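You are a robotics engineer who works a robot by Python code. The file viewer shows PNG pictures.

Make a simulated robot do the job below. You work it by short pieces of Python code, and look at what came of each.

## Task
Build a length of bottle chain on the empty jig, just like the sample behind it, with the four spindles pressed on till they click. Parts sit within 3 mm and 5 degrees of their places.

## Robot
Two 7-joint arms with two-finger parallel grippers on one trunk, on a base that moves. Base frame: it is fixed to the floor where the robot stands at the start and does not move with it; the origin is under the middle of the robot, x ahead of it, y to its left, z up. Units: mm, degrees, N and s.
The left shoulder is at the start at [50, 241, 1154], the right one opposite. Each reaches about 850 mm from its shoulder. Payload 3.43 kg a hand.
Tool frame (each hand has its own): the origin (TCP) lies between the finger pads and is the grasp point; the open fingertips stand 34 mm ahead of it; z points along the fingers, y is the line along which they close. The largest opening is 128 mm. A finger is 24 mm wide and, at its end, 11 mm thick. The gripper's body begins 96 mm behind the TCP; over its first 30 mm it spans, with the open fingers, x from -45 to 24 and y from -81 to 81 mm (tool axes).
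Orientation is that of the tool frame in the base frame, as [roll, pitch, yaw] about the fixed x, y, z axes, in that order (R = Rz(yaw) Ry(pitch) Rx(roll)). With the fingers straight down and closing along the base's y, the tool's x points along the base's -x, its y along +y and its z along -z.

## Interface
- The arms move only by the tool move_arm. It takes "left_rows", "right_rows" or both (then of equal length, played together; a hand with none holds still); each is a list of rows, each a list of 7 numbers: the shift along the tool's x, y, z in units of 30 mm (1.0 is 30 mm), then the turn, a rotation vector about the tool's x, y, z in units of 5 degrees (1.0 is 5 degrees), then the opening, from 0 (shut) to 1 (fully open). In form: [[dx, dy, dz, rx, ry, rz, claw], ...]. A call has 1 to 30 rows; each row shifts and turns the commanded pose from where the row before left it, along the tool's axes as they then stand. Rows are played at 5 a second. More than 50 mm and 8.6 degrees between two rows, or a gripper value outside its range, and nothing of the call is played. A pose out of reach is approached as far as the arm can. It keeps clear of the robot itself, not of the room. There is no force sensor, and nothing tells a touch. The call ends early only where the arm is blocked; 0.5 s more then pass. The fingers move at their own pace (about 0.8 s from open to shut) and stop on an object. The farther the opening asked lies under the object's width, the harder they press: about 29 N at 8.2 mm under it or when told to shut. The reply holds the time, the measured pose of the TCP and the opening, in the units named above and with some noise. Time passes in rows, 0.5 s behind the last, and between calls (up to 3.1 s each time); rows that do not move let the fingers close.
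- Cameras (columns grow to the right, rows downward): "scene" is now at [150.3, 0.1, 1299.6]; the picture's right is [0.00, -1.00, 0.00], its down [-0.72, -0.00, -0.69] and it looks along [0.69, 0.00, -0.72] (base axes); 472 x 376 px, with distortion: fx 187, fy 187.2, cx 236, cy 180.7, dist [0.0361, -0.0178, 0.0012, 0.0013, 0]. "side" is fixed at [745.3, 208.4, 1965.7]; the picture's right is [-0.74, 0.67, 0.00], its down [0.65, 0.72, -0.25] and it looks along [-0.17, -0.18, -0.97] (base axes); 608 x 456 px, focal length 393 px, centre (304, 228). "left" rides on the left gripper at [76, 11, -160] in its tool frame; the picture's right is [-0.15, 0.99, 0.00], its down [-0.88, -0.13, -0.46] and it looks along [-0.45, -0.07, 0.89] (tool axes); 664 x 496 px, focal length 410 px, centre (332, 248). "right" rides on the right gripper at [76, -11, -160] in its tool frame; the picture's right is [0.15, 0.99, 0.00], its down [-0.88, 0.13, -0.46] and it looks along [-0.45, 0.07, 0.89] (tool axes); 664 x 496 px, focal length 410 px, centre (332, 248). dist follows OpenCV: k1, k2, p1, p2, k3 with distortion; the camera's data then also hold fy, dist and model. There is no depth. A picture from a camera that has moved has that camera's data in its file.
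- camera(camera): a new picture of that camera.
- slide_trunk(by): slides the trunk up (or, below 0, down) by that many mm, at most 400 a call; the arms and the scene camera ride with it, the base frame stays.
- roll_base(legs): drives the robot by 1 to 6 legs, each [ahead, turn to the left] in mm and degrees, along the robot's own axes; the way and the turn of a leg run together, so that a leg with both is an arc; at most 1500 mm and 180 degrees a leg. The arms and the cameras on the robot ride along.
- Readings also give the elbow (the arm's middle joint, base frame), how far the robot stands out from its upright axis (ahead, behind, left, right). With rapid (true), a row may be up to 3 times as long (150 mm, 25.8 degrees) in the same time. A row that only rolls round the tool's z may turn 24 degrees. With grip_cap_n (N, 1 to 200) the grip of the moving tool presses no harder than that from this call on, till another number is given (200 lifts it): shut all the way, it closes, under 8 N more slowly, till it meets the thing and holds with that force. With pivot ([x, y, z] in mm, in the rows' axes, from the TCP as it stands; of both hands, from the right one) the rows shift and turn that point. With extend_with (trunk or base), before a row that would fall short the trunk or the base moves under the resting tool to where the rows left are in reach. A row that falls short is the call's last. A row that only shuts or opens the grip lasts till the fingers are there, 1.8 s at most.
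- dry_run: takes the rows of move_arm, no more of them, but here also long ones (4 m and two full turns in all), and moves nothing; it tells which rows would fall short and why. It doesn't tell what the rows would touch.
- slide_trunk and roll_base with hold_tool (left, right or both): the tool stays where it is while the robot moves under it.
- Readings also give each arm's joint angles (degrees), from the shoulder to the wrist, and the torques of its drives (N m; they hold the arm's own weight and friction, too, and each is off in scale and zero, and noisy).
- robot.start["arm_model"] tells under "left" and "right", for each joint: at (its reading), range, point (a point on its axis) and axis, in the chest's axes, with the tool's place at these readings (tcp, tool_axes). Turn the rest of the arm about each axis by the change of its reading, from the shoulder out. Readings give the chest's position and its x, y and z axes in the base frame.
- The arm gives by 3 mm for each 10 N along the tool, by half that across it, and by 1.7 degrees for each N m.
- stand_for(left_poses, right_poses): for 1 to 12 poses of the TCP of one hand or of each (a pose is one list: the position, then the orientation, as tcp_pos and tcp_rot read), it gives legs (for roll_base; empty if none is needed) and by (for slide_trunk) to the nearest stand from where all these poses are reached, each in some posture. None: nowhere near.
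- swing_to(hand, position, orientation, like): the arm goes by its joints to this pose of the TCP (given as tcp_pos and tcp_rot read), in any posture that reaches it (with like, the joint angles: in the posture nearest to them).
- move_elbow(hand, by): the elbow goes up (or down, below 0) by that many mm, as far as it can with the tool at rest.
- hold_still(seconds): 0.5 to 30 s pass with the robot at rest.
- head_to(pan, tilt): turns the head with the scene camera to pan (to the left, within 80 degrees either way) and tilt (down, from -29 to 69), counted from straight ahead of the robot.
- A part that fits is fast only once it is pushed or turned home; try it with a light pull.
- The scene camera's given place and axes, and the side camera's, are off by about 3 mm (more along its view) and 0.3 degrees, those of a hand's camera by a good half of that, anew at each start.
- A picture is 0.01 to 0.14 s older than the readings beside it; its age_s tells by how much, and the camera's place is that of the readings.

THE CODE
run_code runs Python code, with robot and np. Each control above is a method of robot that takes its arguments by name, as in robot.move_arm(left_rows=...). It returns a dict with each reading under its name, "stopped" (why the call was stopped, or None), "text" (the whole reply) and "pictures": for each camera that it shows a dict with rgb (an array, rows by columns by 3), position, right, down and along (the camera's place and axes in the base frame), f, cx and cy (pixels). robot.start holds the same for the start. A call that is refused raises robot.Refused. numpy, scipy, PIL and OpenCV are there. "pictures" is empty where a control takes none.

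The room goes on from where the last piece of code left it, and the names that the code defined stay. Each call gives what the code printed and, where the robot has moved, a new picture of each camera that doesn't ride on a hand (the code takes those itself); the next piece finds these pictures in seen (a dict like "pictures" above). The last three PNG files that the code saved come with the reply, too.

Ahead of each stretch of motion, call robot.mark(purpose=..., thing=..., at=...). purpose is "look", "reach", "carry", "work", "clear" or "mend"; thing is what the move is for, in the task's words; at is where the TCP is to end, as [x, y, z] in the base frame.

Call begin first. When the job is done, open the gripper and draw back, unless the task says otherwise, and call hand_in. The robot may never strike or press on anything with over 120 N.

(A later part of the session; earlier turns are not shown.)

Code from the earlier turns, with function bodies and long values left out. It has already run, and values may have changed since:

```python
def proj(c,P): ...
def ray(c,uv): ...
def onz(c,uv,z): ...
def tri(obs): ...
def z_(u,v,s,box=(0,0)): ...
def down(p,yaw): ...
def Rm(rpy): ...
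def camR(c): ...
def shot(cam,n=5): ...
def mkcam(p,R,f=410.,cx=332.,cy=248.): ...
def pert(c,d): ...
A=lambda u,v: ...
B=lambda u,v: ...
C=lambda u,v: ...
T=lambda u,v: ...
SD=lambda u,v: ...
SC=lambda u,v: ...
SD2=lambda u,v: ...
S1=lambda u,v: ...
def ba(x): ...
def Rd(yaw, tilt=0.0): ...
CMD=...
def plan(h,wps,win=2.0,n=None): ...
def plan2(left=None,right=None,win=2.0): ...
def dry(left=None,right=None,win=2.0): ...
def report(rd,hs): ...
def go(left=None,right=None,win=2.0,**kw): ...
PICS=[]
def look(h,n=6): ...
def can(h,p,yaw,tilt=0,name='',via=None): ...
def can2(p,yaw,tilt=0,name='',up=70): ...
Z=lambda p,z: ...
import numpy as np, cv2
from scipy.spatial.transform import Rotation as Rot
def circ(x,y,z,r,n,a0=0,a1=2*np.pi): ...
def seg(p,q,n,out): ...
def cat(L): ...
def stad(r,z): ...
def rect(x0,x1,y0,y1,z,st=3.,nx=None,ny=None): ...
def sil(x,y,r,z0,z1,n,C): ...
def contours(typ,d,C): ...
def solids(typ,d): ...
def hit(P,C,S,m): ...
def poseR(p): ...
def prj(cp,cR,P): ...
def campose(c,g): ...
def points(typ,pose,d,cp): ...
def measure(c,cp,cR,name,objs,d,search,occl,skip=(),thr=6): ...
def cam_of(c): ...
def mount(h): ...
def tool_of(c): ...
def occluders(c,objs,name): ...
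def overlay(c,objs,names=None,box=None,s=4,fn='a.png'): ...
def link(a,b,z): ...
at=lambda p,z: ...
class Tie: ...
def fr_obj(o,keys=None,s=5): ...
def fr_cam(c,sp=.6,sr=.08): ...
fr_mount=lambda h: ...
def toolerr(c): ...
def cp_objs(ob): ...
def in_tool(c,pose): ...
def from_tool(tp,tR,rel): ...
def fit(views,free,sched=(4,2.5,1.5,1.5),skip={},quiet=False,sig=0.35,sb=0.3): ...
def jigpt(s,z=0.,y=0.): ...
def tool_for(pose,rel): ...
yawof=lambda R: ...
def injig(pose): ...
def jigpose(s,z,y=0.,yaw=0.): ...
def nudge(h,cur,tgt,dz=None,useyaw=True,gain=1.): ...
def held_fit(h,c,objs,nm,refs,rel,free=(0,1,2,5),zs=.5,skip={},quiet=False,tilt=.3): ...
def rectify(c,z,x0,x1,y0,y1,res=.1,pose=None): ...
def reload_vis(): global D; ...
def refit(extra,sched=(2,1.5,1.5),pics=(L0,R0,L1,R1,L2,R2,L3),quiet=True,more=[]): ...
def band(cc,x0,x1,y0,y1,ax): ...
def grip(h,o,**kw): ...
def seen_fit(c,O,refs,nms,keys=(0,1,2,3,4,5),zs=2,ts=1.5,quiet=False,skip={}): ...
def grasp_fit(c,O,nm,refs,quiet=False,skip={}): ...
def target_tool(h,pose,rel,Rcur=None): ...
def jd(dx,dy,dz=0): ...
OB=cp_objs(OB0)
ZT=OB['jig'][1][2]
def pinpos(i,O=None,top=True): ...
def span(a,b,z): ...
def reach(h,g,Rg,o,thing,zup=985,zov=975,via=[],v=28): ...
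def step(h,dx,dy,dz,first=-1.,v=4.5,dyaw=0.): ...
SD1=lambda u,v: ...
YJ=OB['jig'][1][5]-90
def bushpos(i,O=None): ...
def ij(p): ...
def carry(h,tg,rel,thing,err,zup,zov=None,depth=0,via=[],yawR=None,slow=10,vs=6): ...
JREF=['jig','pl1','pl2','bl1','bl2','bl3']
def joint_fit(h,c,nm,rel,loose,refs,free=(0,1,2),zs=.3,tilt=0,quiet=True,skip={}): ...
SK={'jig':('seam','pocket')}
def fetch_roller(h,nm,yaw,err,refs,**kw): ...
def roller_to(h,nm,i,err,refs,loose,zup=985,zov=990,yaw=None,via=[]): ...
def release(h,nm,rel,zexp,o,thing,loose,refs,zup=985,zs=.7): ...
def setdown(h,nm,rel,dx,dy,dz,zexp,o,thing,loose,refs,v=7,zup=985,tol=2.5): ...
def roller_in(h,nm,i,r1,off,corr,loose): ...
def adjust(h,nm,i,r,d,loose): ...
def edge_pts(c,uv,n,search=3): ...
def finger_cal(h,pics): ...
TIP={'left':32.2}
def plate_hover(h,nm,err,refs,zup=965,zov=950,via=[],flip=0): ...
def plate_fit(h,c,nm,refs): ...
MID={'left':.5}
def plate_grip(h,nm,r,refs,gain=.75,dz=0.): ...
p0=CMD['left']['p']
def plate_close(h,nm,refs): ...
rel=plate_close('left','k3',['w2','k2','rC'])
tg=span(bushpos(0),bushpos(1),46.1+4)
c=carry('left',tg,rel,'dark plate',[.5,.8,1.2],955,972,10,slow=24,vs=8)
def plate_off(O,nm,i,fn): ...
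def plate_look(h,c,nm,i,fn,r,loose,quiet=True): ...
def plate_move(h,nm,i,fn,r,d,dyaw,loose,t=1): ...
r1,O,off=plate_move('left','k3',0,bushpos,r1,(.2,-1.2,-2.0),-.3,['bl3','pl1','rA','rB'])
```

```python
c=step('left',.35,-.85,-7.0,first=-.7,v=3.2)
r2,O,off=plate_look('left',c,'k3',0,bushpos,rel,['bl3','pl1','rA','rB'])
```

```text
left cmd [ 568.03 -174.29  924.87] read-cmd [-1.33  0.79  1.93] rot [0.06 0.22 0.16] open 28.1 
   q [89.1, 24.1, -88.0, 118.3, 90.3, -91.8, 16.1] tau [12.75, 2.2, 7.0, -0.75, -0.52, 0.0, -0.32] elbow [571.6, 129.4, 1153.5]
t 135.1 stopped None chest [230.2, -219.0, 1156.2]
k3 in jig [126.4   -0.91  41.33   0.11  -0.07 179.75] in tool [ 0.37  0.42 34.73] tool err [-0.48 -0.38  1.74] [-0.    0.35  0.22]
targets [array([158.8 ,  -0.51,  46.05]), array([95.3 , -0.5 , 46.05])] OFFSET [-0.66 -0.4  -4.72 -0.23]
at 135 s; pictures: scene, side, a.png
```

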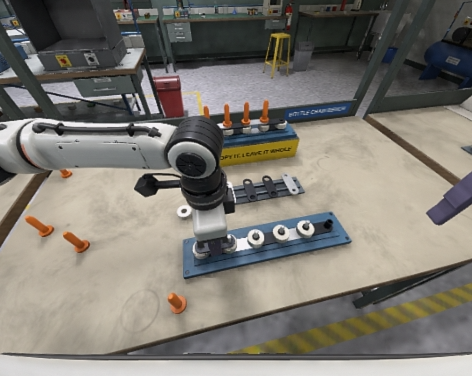

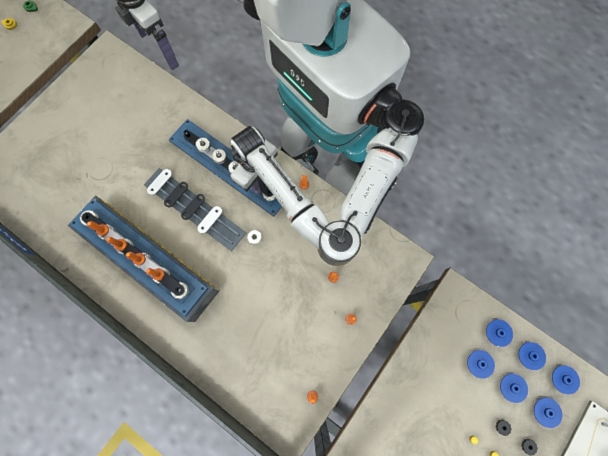

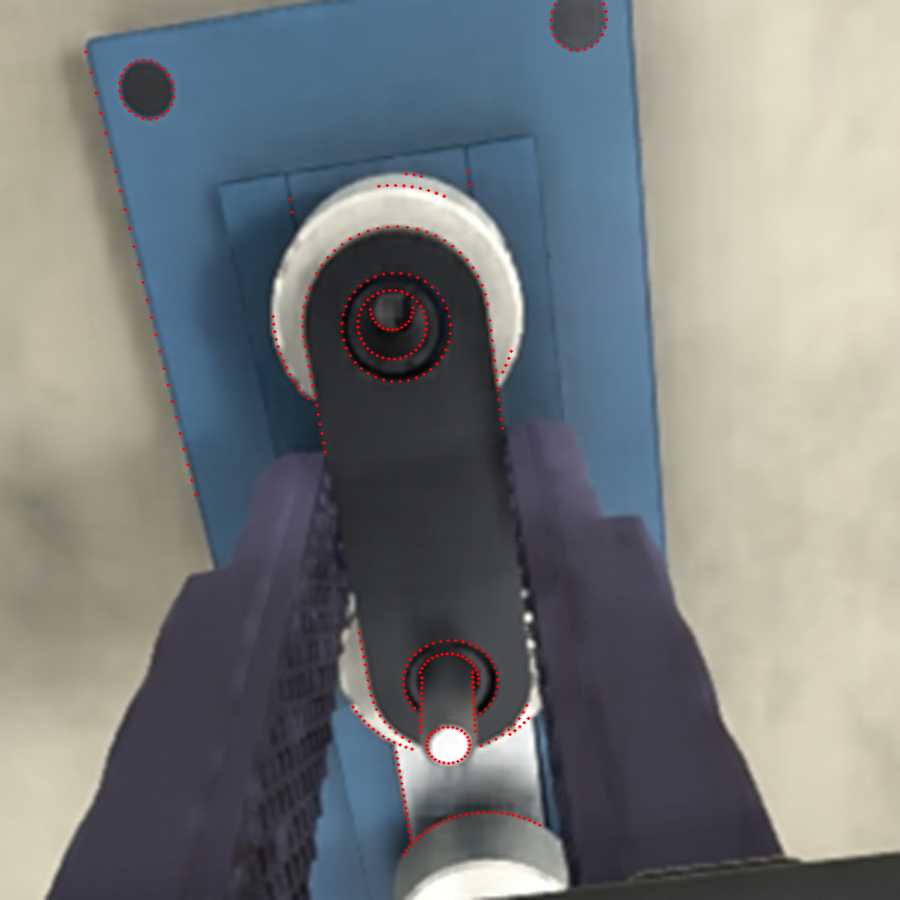

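```python
p0=CMD['left']['p']; go(left=[dict(p=p0+jd(.2,.4,-.9),t=1)],win=0); c=look('left')
r3,O,off=plate_look('left',c,'k3',0,bushpos,rel,['bl3','pl1','rA','rB'])
c=release('left','k3',r3,40.3,45,'dark plate',['bl3','pl1','rA','rB'],JREF,zup=972)
JREF.append('k3')
c,r=plate_hover('left','k2',[0.5,1.5,2.5],['w2','k1','w1'],zup=975,zov=955)
```

```text
left cmd [ 567.6  -174.17  923.97] read-cmd [-1.    0.67  2.83] rot [0.08 0.12 0.16] open 28.1 
   q [89.1, 24.2, -88.0, 118.5, 90.2, -91.8, 16.2] tau [12.75, 1.99, 6.57, -0.12, -0.31, 0.03, -0.22] elbow [571.6, 129.4, 1153.5]
t 135.4 stopped None chest [230.2, -219.0, 1156.2]
k3 in jig [126.52  -0.89  41.11   0.18  -0.12 179.8 ] in tool [ 0.37  0.42 34.68] tool err [-0.14 -0.37  2.38] [-0.03  0.27  0.26]
targets [array([158.81,  -0.38,  46.05]), array([95.31, -0.42, 46.05])] OFFSET [-0.55 -0.49 -4.93 -0.24]
left cmd [ 567.6  -174.17  923.97] read-cmd [-0.8   0.67  2.73] rot [0.08 0.12 0.16] open 45.5 
   q [89.1, 24.2, -88.0, 118.5, 90.2, -91.8, 16.2] tau [12.8, 1.84, 6.14, 0.5, 0.05, -0.08, -0.25] elbow [571.6, 129.4, 1153.5]
t 136.2 stopped None chest [230.4, -219.1, 1156.2]
placed k3 [126.45  -0.75  40.53   0.     0.   179.85]
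left cmd [ 751.72 -268.44  901.8 ] read-cmd [-0.52  0.34  0.2 ] rot [-0.  -0.   0.2] open 45.5 
   q [88.5, -2.3, -91.1, 58.4, 89.2, -88.3, 72.6] tau [16.77, 1.71, 5.76, 0.12, 0.03, 0.01, -0.24] elbow [590.2, -11.8, 1148.9]
t 140.1 stopped None chest [230.4, -219.2, 1156.3]
76 k2 172 rms 0.30 plate:78/-0.11 plateb:19/+0.08 holea:35/+0.02 holeb:40/+0.29
76 w2 122 rms 0.35 plate:92/-0.33 holea:30/+0.19
76 k1 102 rms 0.28 plate:34/-0.16 plateb:34/-0.12 holea:34/+0.14
76 w1 178 rms 0.19 plate:118/-0.14 holea:30/+0.17 holeb:30/-0.02
tool err [1.54 0.94 2.25] [-0.02 -0.12  0.18] in tool [ 0.87  0.84 37.55] [-179.95   -0.11 -179.81] d [-0.01  0.48 -0.86 -0.03  0.01 -0.03]
at 140 s; pictures: scene, side, b.png, a.png
```

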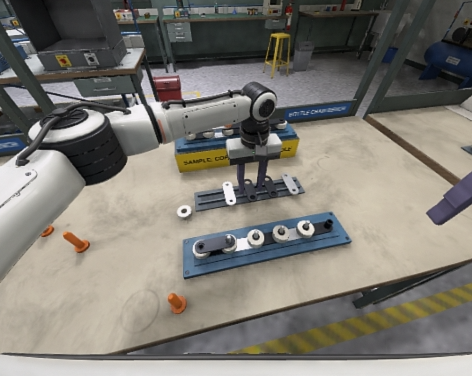

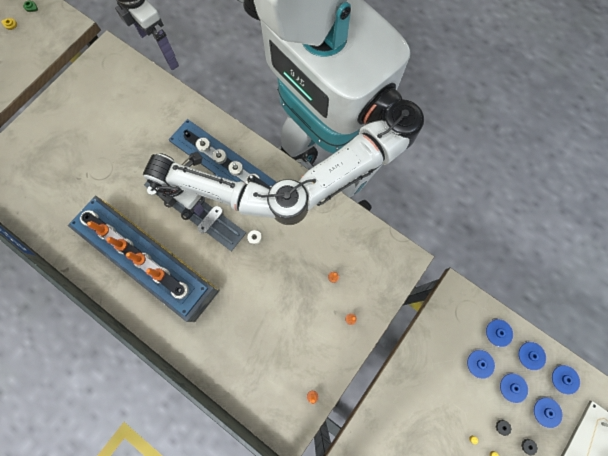

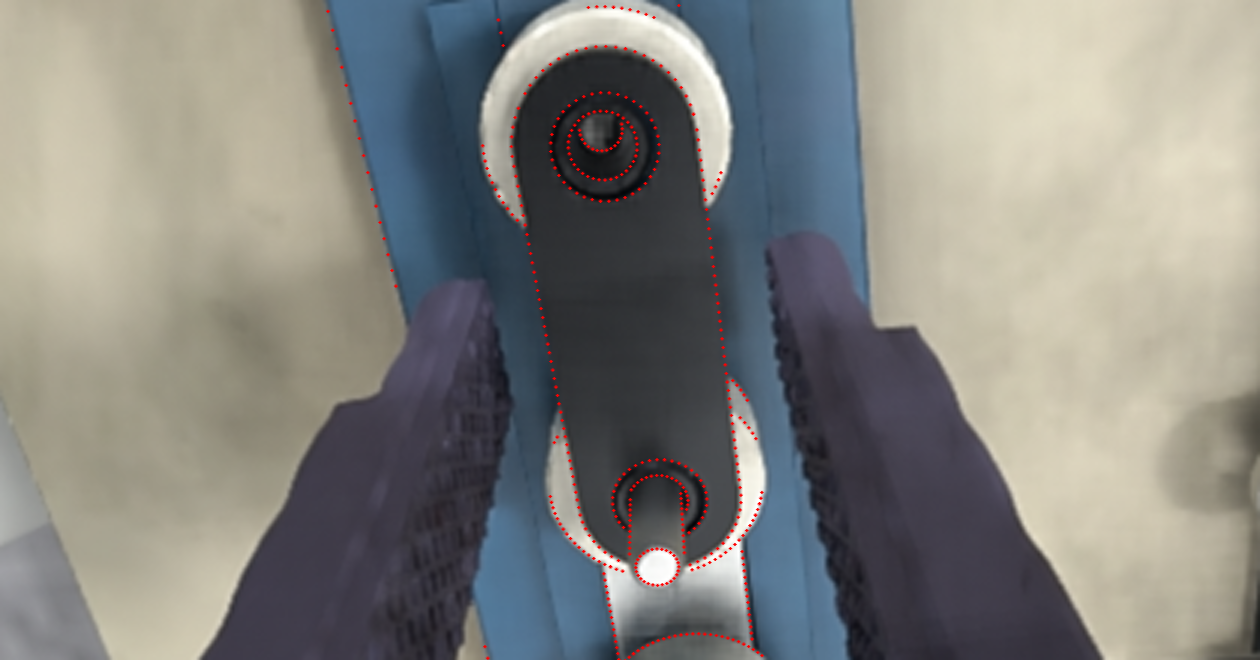

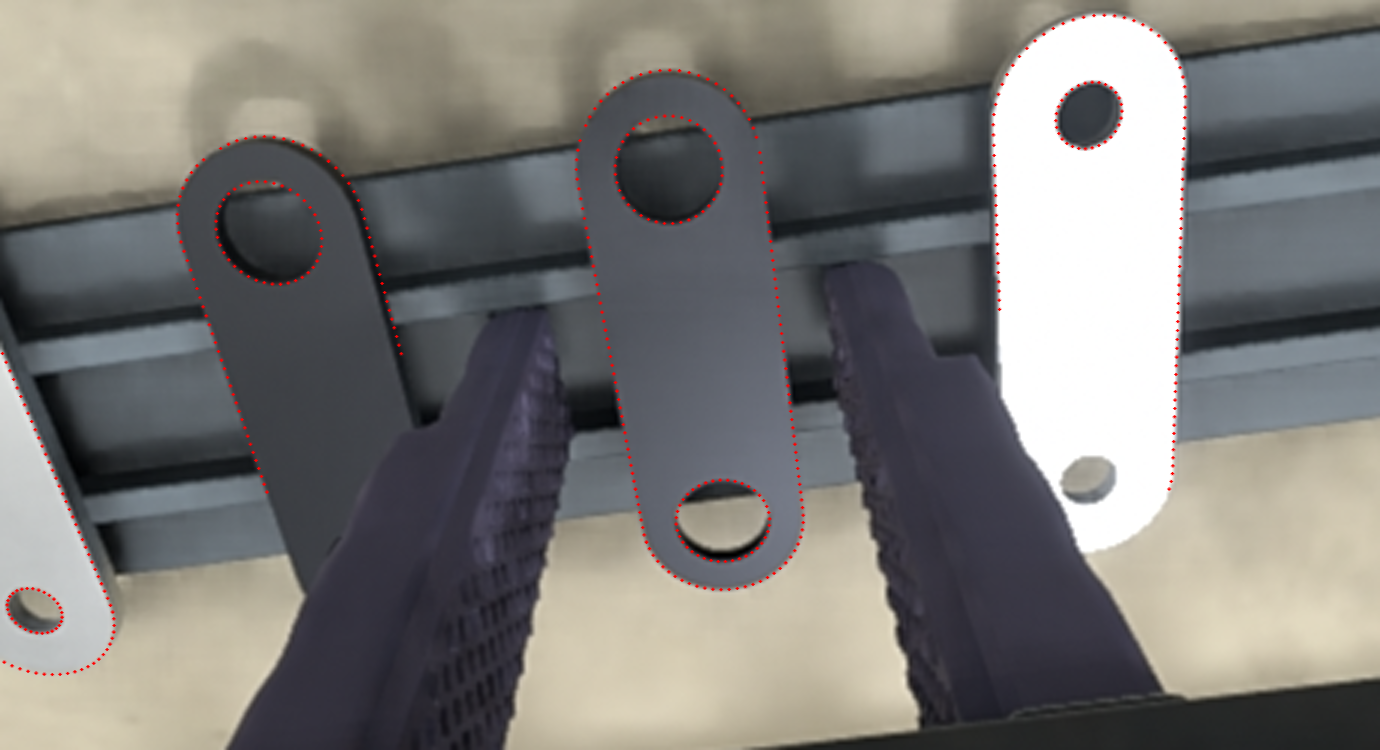

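```python
def plate_grip(h,nm,r,refs,gain=.6,dz=0.3):
    cm=CMD[h]; d=np.array([r[0][0]*gain*.5,(r[0][1]-MID[h])*gain,r[0][2]-TIP[h]+dz])
    go(**{h:[dict(p=cm['p']+cm['R']@d,t=1)]},win=0); c=look(h); r=plate_fit(h,c,nm,refs)
    if r[0][2]-TIP[h]>1.3: print('TOO HIGH'); return None
    return plate_close(h,nm,refs)
rel=plate_grip('left','k2',r,['w2','k1','w1'])
if rel:
    tg=span(bushpos(2),bushpos(3),46.1+3.5); tg[5]-=180; print(injig(tg))
    c=carry('left',tg,rel,'dark plate',[-.2,0,2.2],955,972,10,slow=24,vs=8)
    if c: r1,O,off=plate_look('left',c,'k2',2,bushpos,rel,['bl1','pl1','pl2','rF','rE','rA'],quiet=False)
```

```text
left cmd [ 751.43 -268.29  898.25] read-cmd [-0.23  1.39  2.35] rot [-0.06 -0.22 -0.  ] open 45.1 
   q [88.2, -2.1, -91.2, 58.8, 88.9, -88.0, 72.8] tau [15.32, 1.88, 5.24, 0.54, 0.26, -0.13, -0.21] elbow [589.7, -16.0, 1145.7]
t 140.6 stopped None chest [230.3, -219.1, 1156.3]
77 k2 174 rms 0.28 plate:81/-0.09 plateb:16/+0.09 holea:37/+0.10 holeb:40/+0.25
77 w2 123 rms 0.33 plate:93/-0.30 holea:30/+0.20
77 k1 99 rms 0.26 plate:35/-0.08 plateb:31/-0.04 holea:33/+0.16
77 w1 176 rms 0.18 plate:116/-0.13 holea:30/+0.07 holeb:30/-0.04
tool err [1.29 0.37 3.13] [-0.02 -0.32  0.2 ] in tool [ 0.39  1.16 34.88] [-179.92   -0.31 -179.82] d [-0.5   1.05 -1.54 -0.03 -0.02  0.02]
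left cmd [ 751.43 -268.29  898.25] read-cmd [-0.03  1.09  2.25] rot [-0.16  0.27  0.1 ] open 28.1 
   q [88.1, -2.4, -91.0, 57.9, 89.3, -88.3, 72.2] tau [15.1, 2.16, 4.88, 0.44, 0.13, -0.22, -0.17] elbow [590.3, -16.1, 1144.3]
t 141.1 stopped None chest [230.2, -219.1, 1156.3]
in tool [-0.24  0.44 34.09] [-179.88    0.13 -179.92] pose [ 752.51 -267.73  866.5     0.04    0.04   11.19]
[ -0.95   0.91  49.6    0.     0.   179.9 ]
to [ 590.22 -299.38  932.04] -78.88131443717512
left cmd [ 590.22 -299.38  932.04] read-cmd [-0.22 -0.12  2.66] rot [-0.25  0.26  0.18] open 28.0 
   q [91.8, 0.8, -88.2, 94.2, 92.0, -91.5, 15.2] tau [13.35, 2.12, 7.25, -0.4, 0.11, 0.01, -0.21] elbow [590.8, 4.2, 1161.4]
t 145.4 stopped None chest [229.6, -218.5, 1150.5]
79 jig 36 rms 0.14 base:33/+0.10 seam:3/+0.11
79 pl1 93 rms 0.43 plate:45/+0.22 topa:26/-0.00 sila:22/-0.33
79 pl2 49 rms 0.45 plate:9/+0.20 topb:28/-0.12 silb:12/-0.02
79 rD 30 rms 0.20 bot:30/+0.06
79 rF 18 rms 0.67 topf:13/-0.87 bot:5/+0.22
79 k3 36 rms 0.33 plate:10/+0.16 plateb:14/+0.33 holeb:12/-0.01
79 k2 154 rms 0.42 plate:65/+0.14 plateb:23/+0.28 holea:39/+0.14 holeb:27/+0.13
k2 in jig [  -1.71    1.33   49.19   -0.1    -0.41 -179.96] in tool [-0.41  0.46 34.33] tool err [-0.47 -0.54  2.02] [-0.22  0.08  0.13]
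targets [array([30.8 ,  0.85, 46.23]), array([-32.7 ,   0.96,  46.23])] OFFSET [-0.76  0.42  2.96  0.14]
at 145 s; pictures: scene, side, a.png
```

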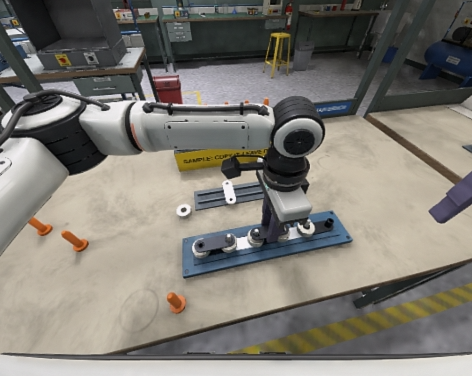

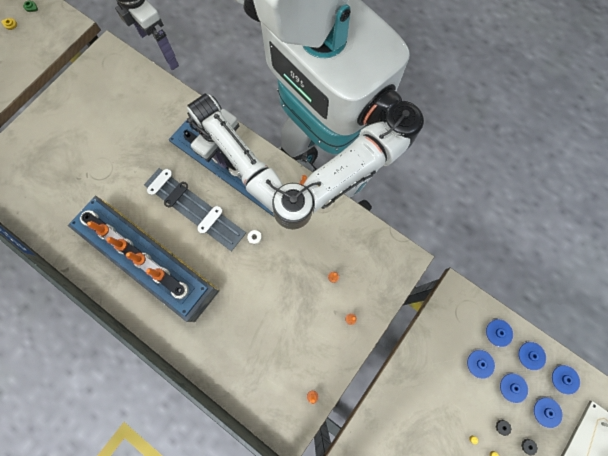

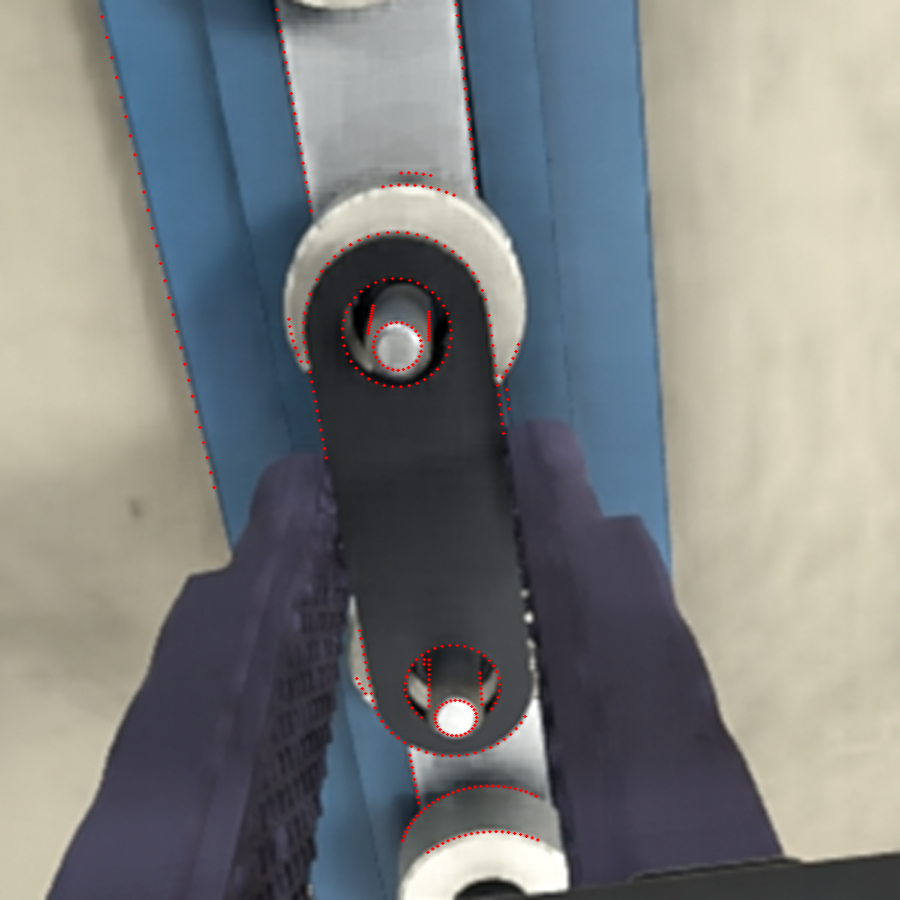

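```python
print([ij(pinpos(i,O)) for i in (2,3)],[ij(O[k][1]) for k in ('rF','rE')])
c=step('left',.6,-.55,-7.4,first=-.7,v=3.4)
r2,O,off=plate_look('left',c,'k2',2,bushpos,rel,['bl1','pl1','pl2','rF','rE','rA'])
```

```text
[array([31.6 ,  0.65, 67.34]), array([-31.66,   0.68,  67.34])] [array([30.01,  0.16, 23.38]), array([-32.61,   1.01,  23.38])]
left cmd [ 590.64 -298.68  924.64] read-cmd [-1.04  1.18  2.06] rot [-0.16  0.27  0.18] open 28.0 
   q [91.0, 1.0, -88.9, 94.4, 91.3, -90.9, 15.3] tau [13.34, 1.88, 7.22, -0.12, 0.12, -0.03, -0.23] elbow [591.3, 2.8, 1157.3]
t 146.4 stopped None chest [229.7, -218.6, 1150.5]
k2 in jig [  -0.65    1.16   41.64   -0.28   -0.24 -179.91] in tool [-0.33  0.51 34.13] tool err [-0.93 -0.26  1.68] [-0.2   0.15  0.13]
targets [array([30.8 ,  0.85, 46.23]), array([-32.7 ,   0.96,  46.23])] OFFSET [ 0.3   0.25 -4.58  0.19]
at 146 s; pictures: scene, side, a.png
```

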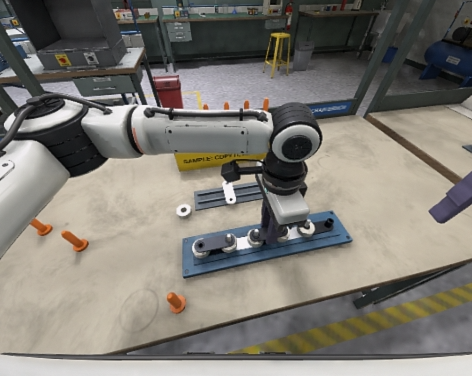

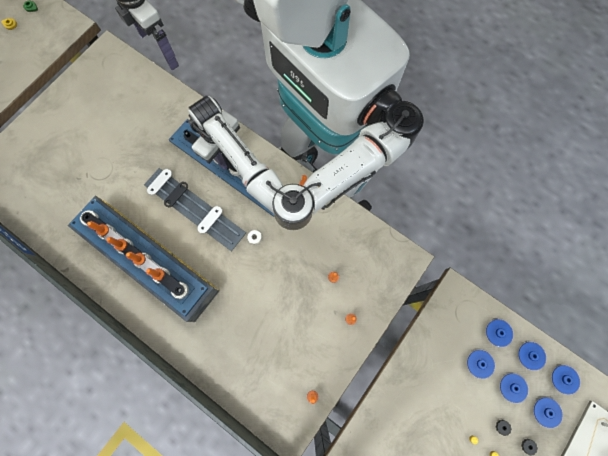

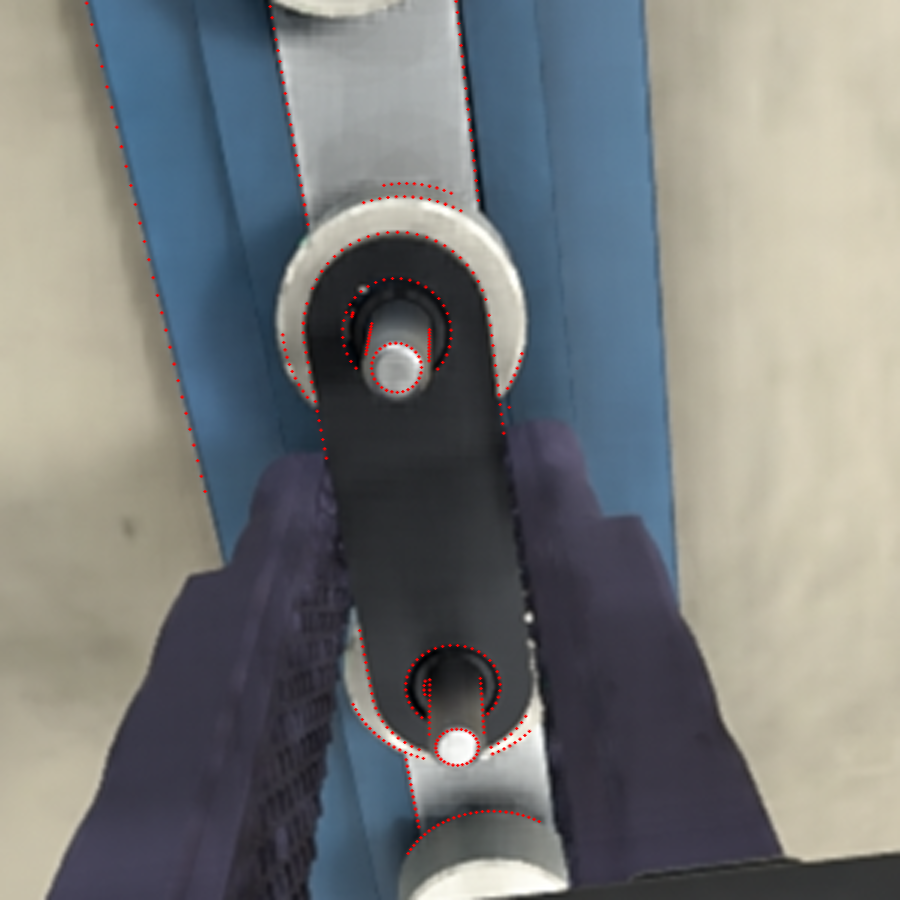

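```python
LO=['bl1','pl1','pl2','rF','rE','rA']
r3,O,off=plate_move('left','k2',2,bushpos,rel,(0,-.5,-1.3),0,LO)
c=release('left','k2',r3,40.3,45,'dark plate',['pl1','pl2','rF','rE'],JREF,zup=972)
JREF.append('k2')
c,r=plate_hover('left','w2',[1.0,1.0,2.8],['k1','rC'],zup=975,zov=955)
```

```text
left cmd [ 591.13 -298.59  923.34] read-cmd [0.27 0.39 3.46] rot [-0.16  0.27  0.28] open 28.0 
   q [91.0, 1.0, -88.9, 94.1, 91.3, -90.9, 15.1] tau [12.77, 1.66, 6.07, -0.08, -0.02, -0.08, -0.3] elbow [591.8, 0.5, 1153.3]
t 146.7 stopped None chest [229.5, -218.5, 1150.6]
k2 in jig [  -0.96    0.49   41.16   -0.17   -0.22 -179.95] in tool [-0.33  0.47 34.19] tool err [-0.59 -0.52  2.56] [-0.2   0.28  0.18]
targets [array([30.8 ,  0.85, 46.23]), array([-32.7 ,   0.96,  46.23])] OFFSET [-0.01 -0.41 -5.07  0.15]
left cmd [ 591.13 -298.59  923.34] read-cmd [-0.23  0.99  1.56] rot [-0.04  0.2   0.18] open 45.1 
   q [90.9, 0.9, -89.0, 94.1, 91.2, -90.9, 15.1] tau [13.18, 2.21, 6.8, 0.17, 0.06, -0.02, -0.22] elbow [591.8, 0.5, 1153.3]
t 147.5 stopped None chest [229.5, -218.5, 1150.5]
placed k2 [  -1.06    0.42   40.25    0.      0.   -179.89]
left cmd [ 739.52 -203.92  901.5 ] read-cmd [-2.22  0.32  0.2 ] rot [-0.12  0.08  0.22] open 45.1 
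   q [89.2, 11.2, -91.6, 74.7, 89.8, -88.0, 75.6] tau [16.65, 2.22, 6.31, 0.46, 0.04, -0.03, -0.26] elbow [587.5, 57.7, 1148.8]
t 151.4 stopped None chest [229.2, -219.9, 1154.0]
83 w2 200 rms 0.41 plate:140/-0.42 holea:30/+0.23 holeb:30/+0.30
83 k1 174 rms 0.26 plate:69/-0.06 plateb:44/-0.18 holea:30/+0.11 holeb:31/+0.03
83 rC 145 rms 0.38 topn:38/-0.08 topf:35/-0.41 bot:22/-0.00 hole:50/+0.25
tool err [-0.29  0.44  1.93] [-0.17  0.    0.2 ] in tool [-1.51  0.46 36.93] [-179.83    0.04 -179.7 ] d [ 1.13  0.58 -0.43 -0.04 -0.01  0.01]
at 151 s; pictures: scene, side, b.png, a.png
```

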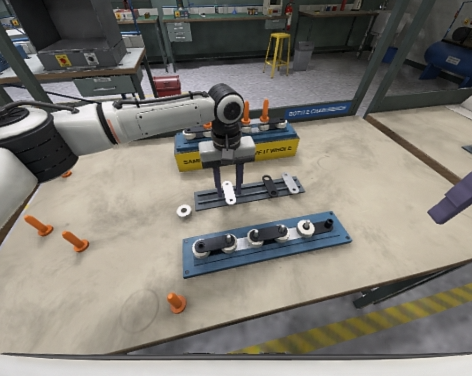

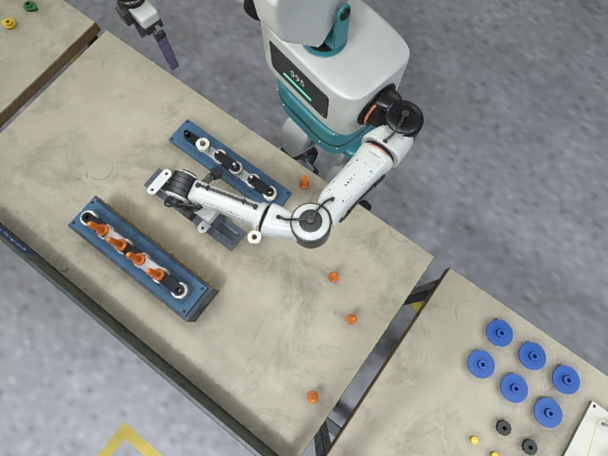

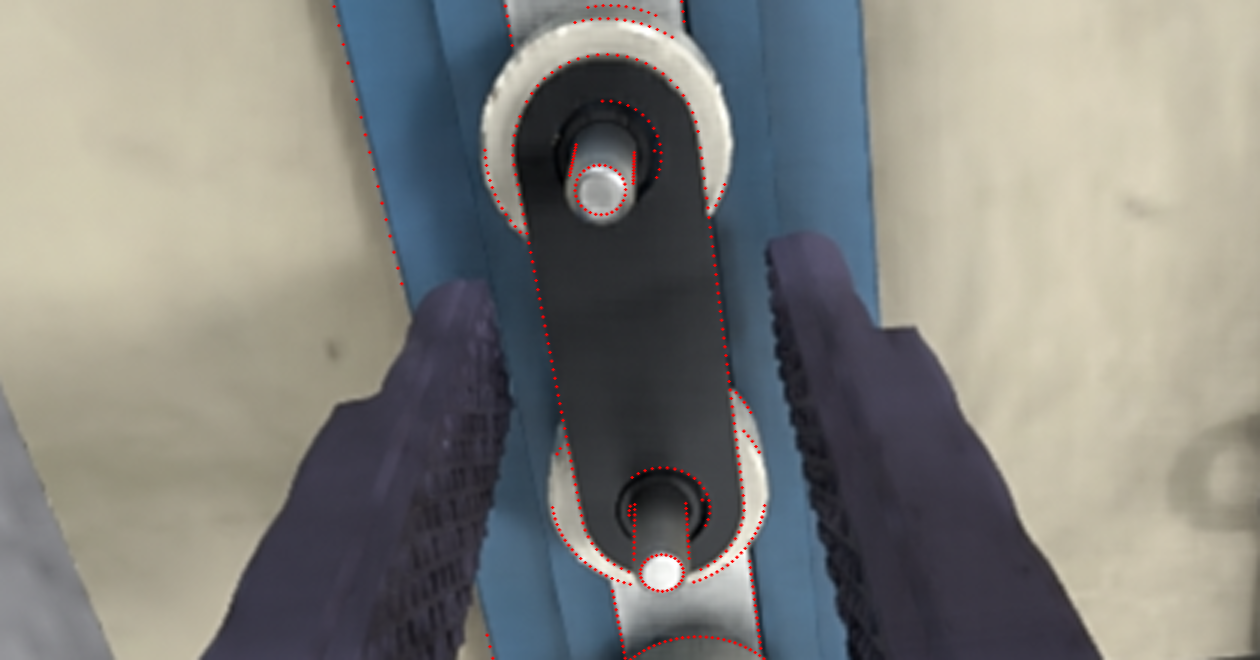

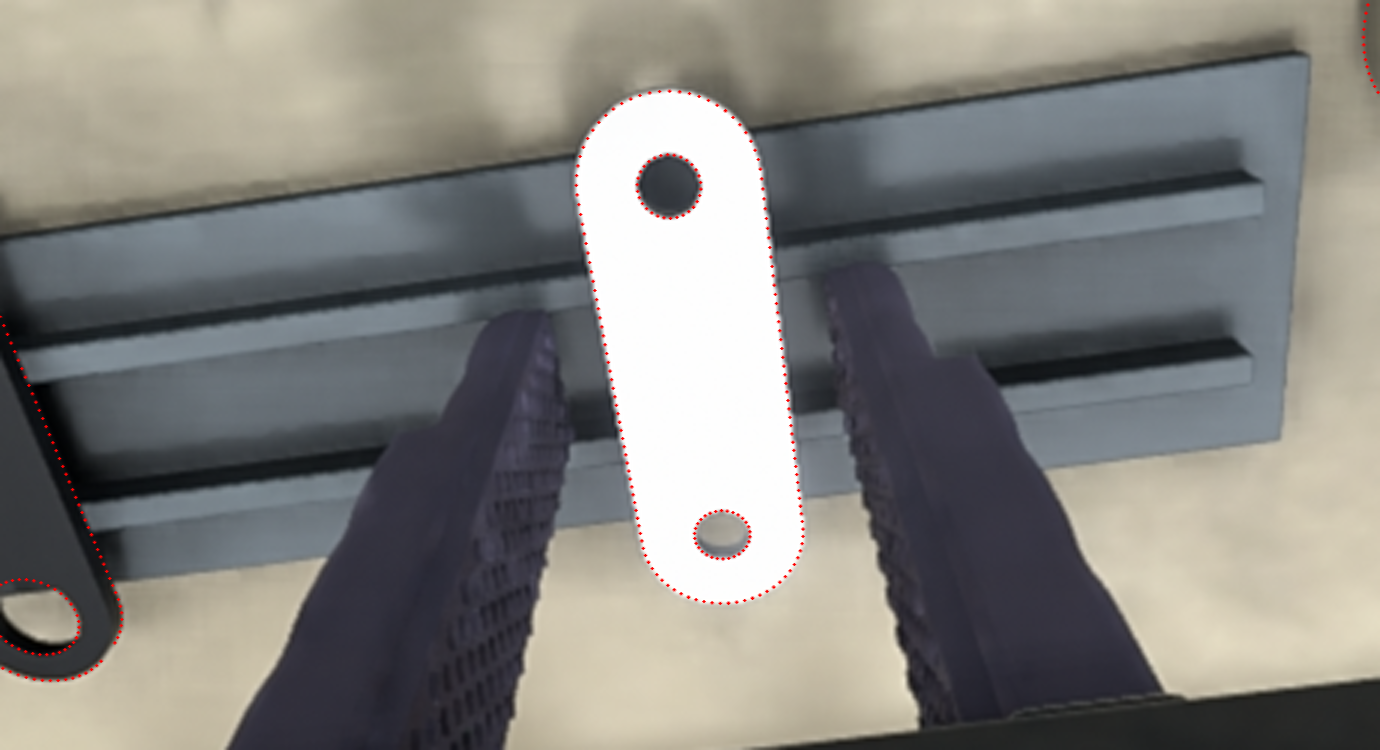

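```python
rel=plate_grip('left','w2',r,['k1','rC'],dz=.6)
if rel:
    tg=span(pinpos(1),pinpos(2),67.3+3.5); tg[5]-=180; print(injig(tg))
    c=carry('left',tg,rel,'bright plate',[-.6,0,2.0],955,975,24,slow=10,vs=6)
    LO=['pl1','k3','k2','rA','rF','rB']
    if c: r1,O,off=plate_look('left',c,'w2',1,pinpos,rel,LO,quiet=False)
```

```text
left cmd [ 739.97 -203.86  898.27] read-cmd [0.13 0.36 1.03] rot [-0.12  0.08  0.22] open 45.1 
   q [89.0, 11.1, -91.7, 74.4, 89.7, -87.8, 75.4] tau [15.19, 1.23, 6.11, -0.29, -0.05, 0.02, -0.32] elbow [588.7, 59.7, 1149.2]
t 152.0 stopped None chest [229.1, -220.0, 1154.0]
84 w2 200 rms 0.42 plate:140/-0.43 holea:30/+0.30 holeb:30/+0.28
84 k1 177 rms 0.28 plate:71/-0.04 plateb:39/-0.12 holea:35/+0.14 holeb:32/+0.04
84 rC 142 rms 0.37 topn:38/-0.09 topf:29/-0.47 bot:25/-0.01 hole:50/+0.32
tool err [0.46 0.54 2.57] [-0.19 -0.03  0.09] in tool [-0.3   0.5  34.34] [-179.8    0.  -179.7] d [ 0.23  0.12 -0.74 -0.02 -0.02 -0.06]
left cmd [ 739.97 -203.86  898.27] read-cmd [0.23 0.06 1.03] rot [-0.12  0.08  0.22] open 28.2 
   q [89.0, 11.0, -91.7, 74.2, 89.7, -87.8, 75.4] tau [14.79, 2.55, 5.8, 0.47, 0.19, -0.2, -0.25] elbow [588.7, 59.7, 1149.2]
t 153.0 stopped None chest [229.0, -220.0, 1154.0]
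in tool [-0.27  0.44 34.25] [ 179.93    0.09 -179.74] pose [ 740.7  -203.19  866.56   -0.18   -0.1    11.1 ]
[ 63.4    0.27  70.8    0.     0.   179.4 ]
to [ 578.81 -236.09  953.6 ] -79.19218052086185
left cmd [ 578.81 -236.09  953.6 ] read-cmd [-0.11  0.19  2.8 ] rot [ 0.08  0.12 -0.01] open 28.2 
   q [93.4, 12.2, -85.9, 106.9, 94.8, -93.7, 16.5] tau [12.75, 1.7, 6.72, 0.12, 0.0, 0.01, -0.2] elbow [589.6, 61.6, 1174.7]
t 156.8 stopped None chest [229.7, -219.6, 1152.1]
86 jig 46 rms 0.23 base:36/-0.14 jtop1:10/-0.15
86 pl1 14 rms 0.49 topa:8/+0.29 topb:6/+0.21
86 k3 71 rms 0.32 plate:55/+0.04 holea:16/+0.41
86 k2 20 rms 0.22 plate:13/+0.02 holeb:7/+0.23
86 w2 143 rms 0.29 plate:83/-0.14 holea:30/+0.02 holeb:30/+0.22
w2 in jig [ 63.3    0.46  71.91  -0.17  -0.19 179.41] in tool [-0.16  0.47 34.03] tool err [-0.63 -0.23  2.88] [-0.03  0.24  0.  ]
targets [array([95.29, -0.27, 67.34]), array([31.79,  0.49, 67.34])] OFFSET [-0.24  0.36  4.57  0.1 ]
at 157 s; pictures: scene, side, a.png
```

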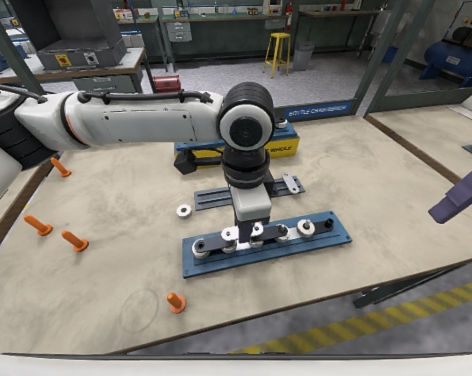

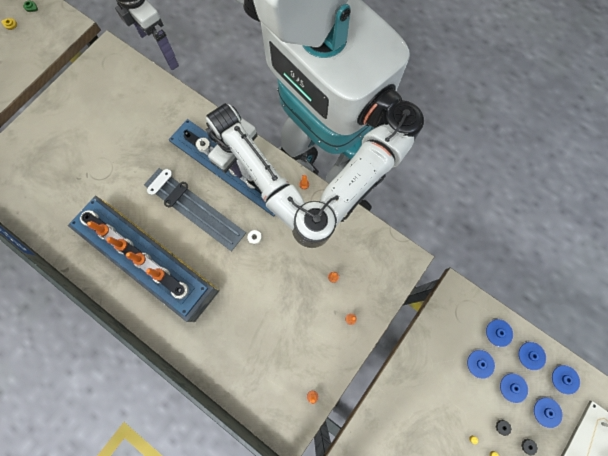

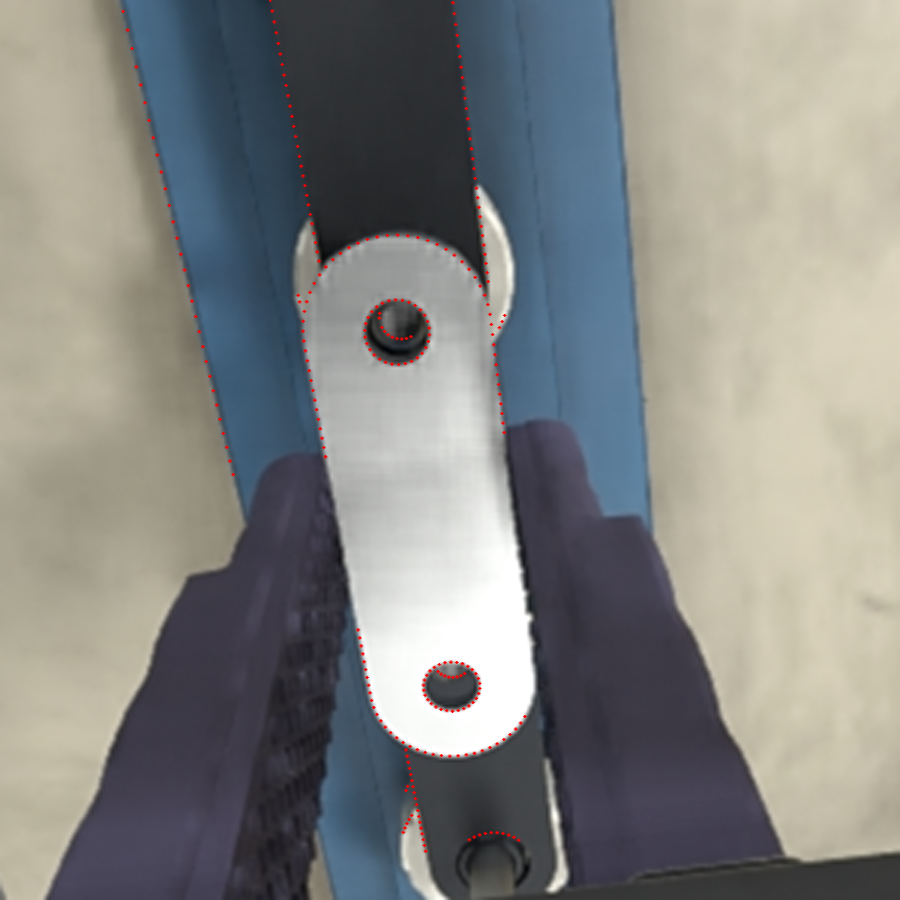

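```python
c=step('left',.05,-.35,-9.0,first=-2,v=3.5)
r2,O,off=plate_look('left',c,'w2',1,pinpos,rel,LO)
```

```text
left cmd [ 579.14 -235.97  944.6 ] read-cmd [0.26 0.07 1.8 ] rot [-0.02  0.1  -0.01] open 28.2 
   q [92.5, 12.2, -86.8, 107.0, 93.6, -92.9, 16.4] tau [13.5, 2.55, 6.81, -0.64, -0.13, -0.1, -0.26] elbow [592.2, 63.8, 1168.9]
t 157.7 stopped None chest [229.7, -219.7, 1152.1]
w2 in jig [ 62.75  -0.15  62.82  -0.06  -0.12 179.42] in tool [-0.19  0.46 34.14] tool err [-0.24 -0.73  2.91] [-0.04  0.25  0.  ]
targets [array([94.95, -0.33, 67.34]), array([31.45,  0.37, 67.34])] OFFSET [-0.45 -0.17 -4.52  0.05]
at 158 s; pictures: scene, side, a.png
```

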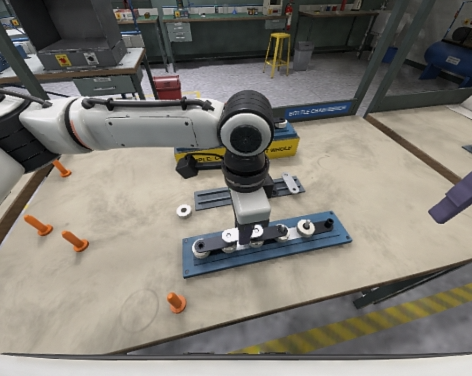

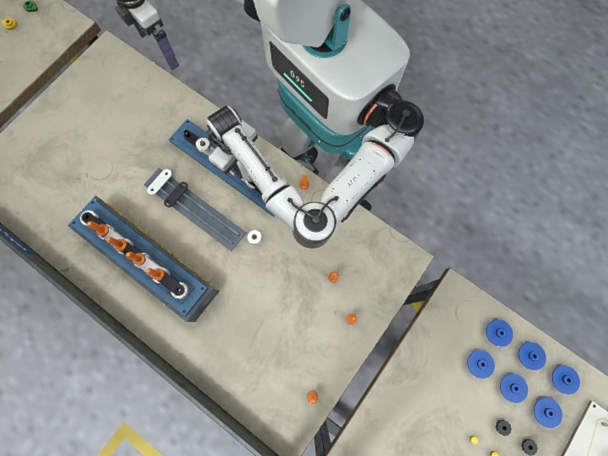

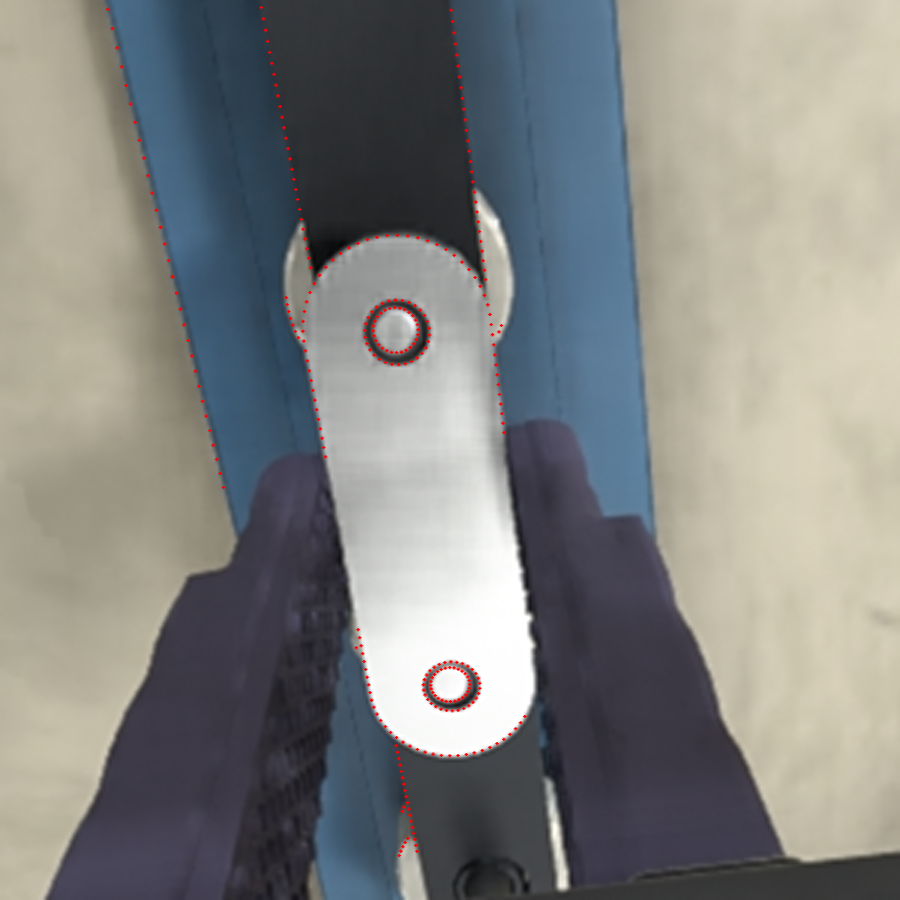

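```python
p0=CMD['left']['p']; go(left=[dict(p=p0+jd(.35,.1,-16.3),v=7)],win=.6)
r3,O,off=plate_look('left',look('left'),'w2',1,pinpos,rel,LO)
if off[2]<-19.5:
    c=release('left','w2',r3,46.3,45,'bright plate',['pl1','k3','k2'],JREF,zup=975); JREF.append('w2')
    print([ij(pinpos(i)) for i in (1,2,3,4)])
    o=OB['sp4'][1]; Rs=Rd(25,15); gs=np.array([o[0],o[1],ZT+30.])-14*Rs[:,2]
    pL=CMD['left']['p']; pR=CMD['right']['p']; o=OB['rC'][1]; gC=np.array([o[0],o[1],ZT+39])
    wl=[dict(p=Z(pL,985),v=32),dict(p=gs+[0,0,78],R=Rs,o=38)]
    wr=[dict(p=pR,t=4),dict(p=[620,-330,1010],R=Rd(YJ)),dict(p=Z(gC,975),o=60),dict(p=gC+[0,0,22],v=26)]
    dry(left=wl,right=wr)
```

```text
left cmd [ 578.97 -235.64  928.3 ] read-cmd [-0.47  0.14  3.4 ] rot [0.06 0.22 0.09] open 28.2 
   q [90.9, 12.4, -88.1, 107.4, 91.7, -91.7, 16.6] tau [13.52, 1.51, 6.55, -0.22, 0.18, -0.12, -0.17] elbow [589.8, 68.4, 1157.5]
t 158.6 stopped None chest [229.7, -219.6, 1152.2]
w2 in jig [ 63.36   0.28  47.74  -0.18  -0.27 179.55] in tool [-0.11  0.48 33.83] tool err [-0.66 -0.57  3.81] [-0.14  0.21  0.08]
targets [array([95.11, -0.32, 67.34]), array([31.62,  0.39, 67.34])] OFFSET [ -0.01   0.25 -19.6    0.2 ]
left cmd [ 578.97 -235.64  928.3 ] read-cmd [-0.47  0.14  3.4 ] rot [0.06 0.22 0.09] open 45.2 
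   q [90.9, 12.4, -88.2, 107.4, 91.7, -91.7, 16.7] tau [13.25, 1.65, 6.74, -0.3, 0.09, -0.1, -0.2] elbow [589.8, 68.4, 1157.5]
t 159.4 stopped None chest [229.7, -219.7, 1152.1]
placed w2 [ 63.54   0.47  46.53   0.     0.   179.53]
[array([95.41, -0.23, 67.34]), array([31.91,  0.51, 67.34]), array([-31.42,   0.58,  67.34]), array([-94.92,   0.28,  67.34])]
21 rows: every row is in reach
at 159 s; pictures: scene, side, a.png, b.png
```

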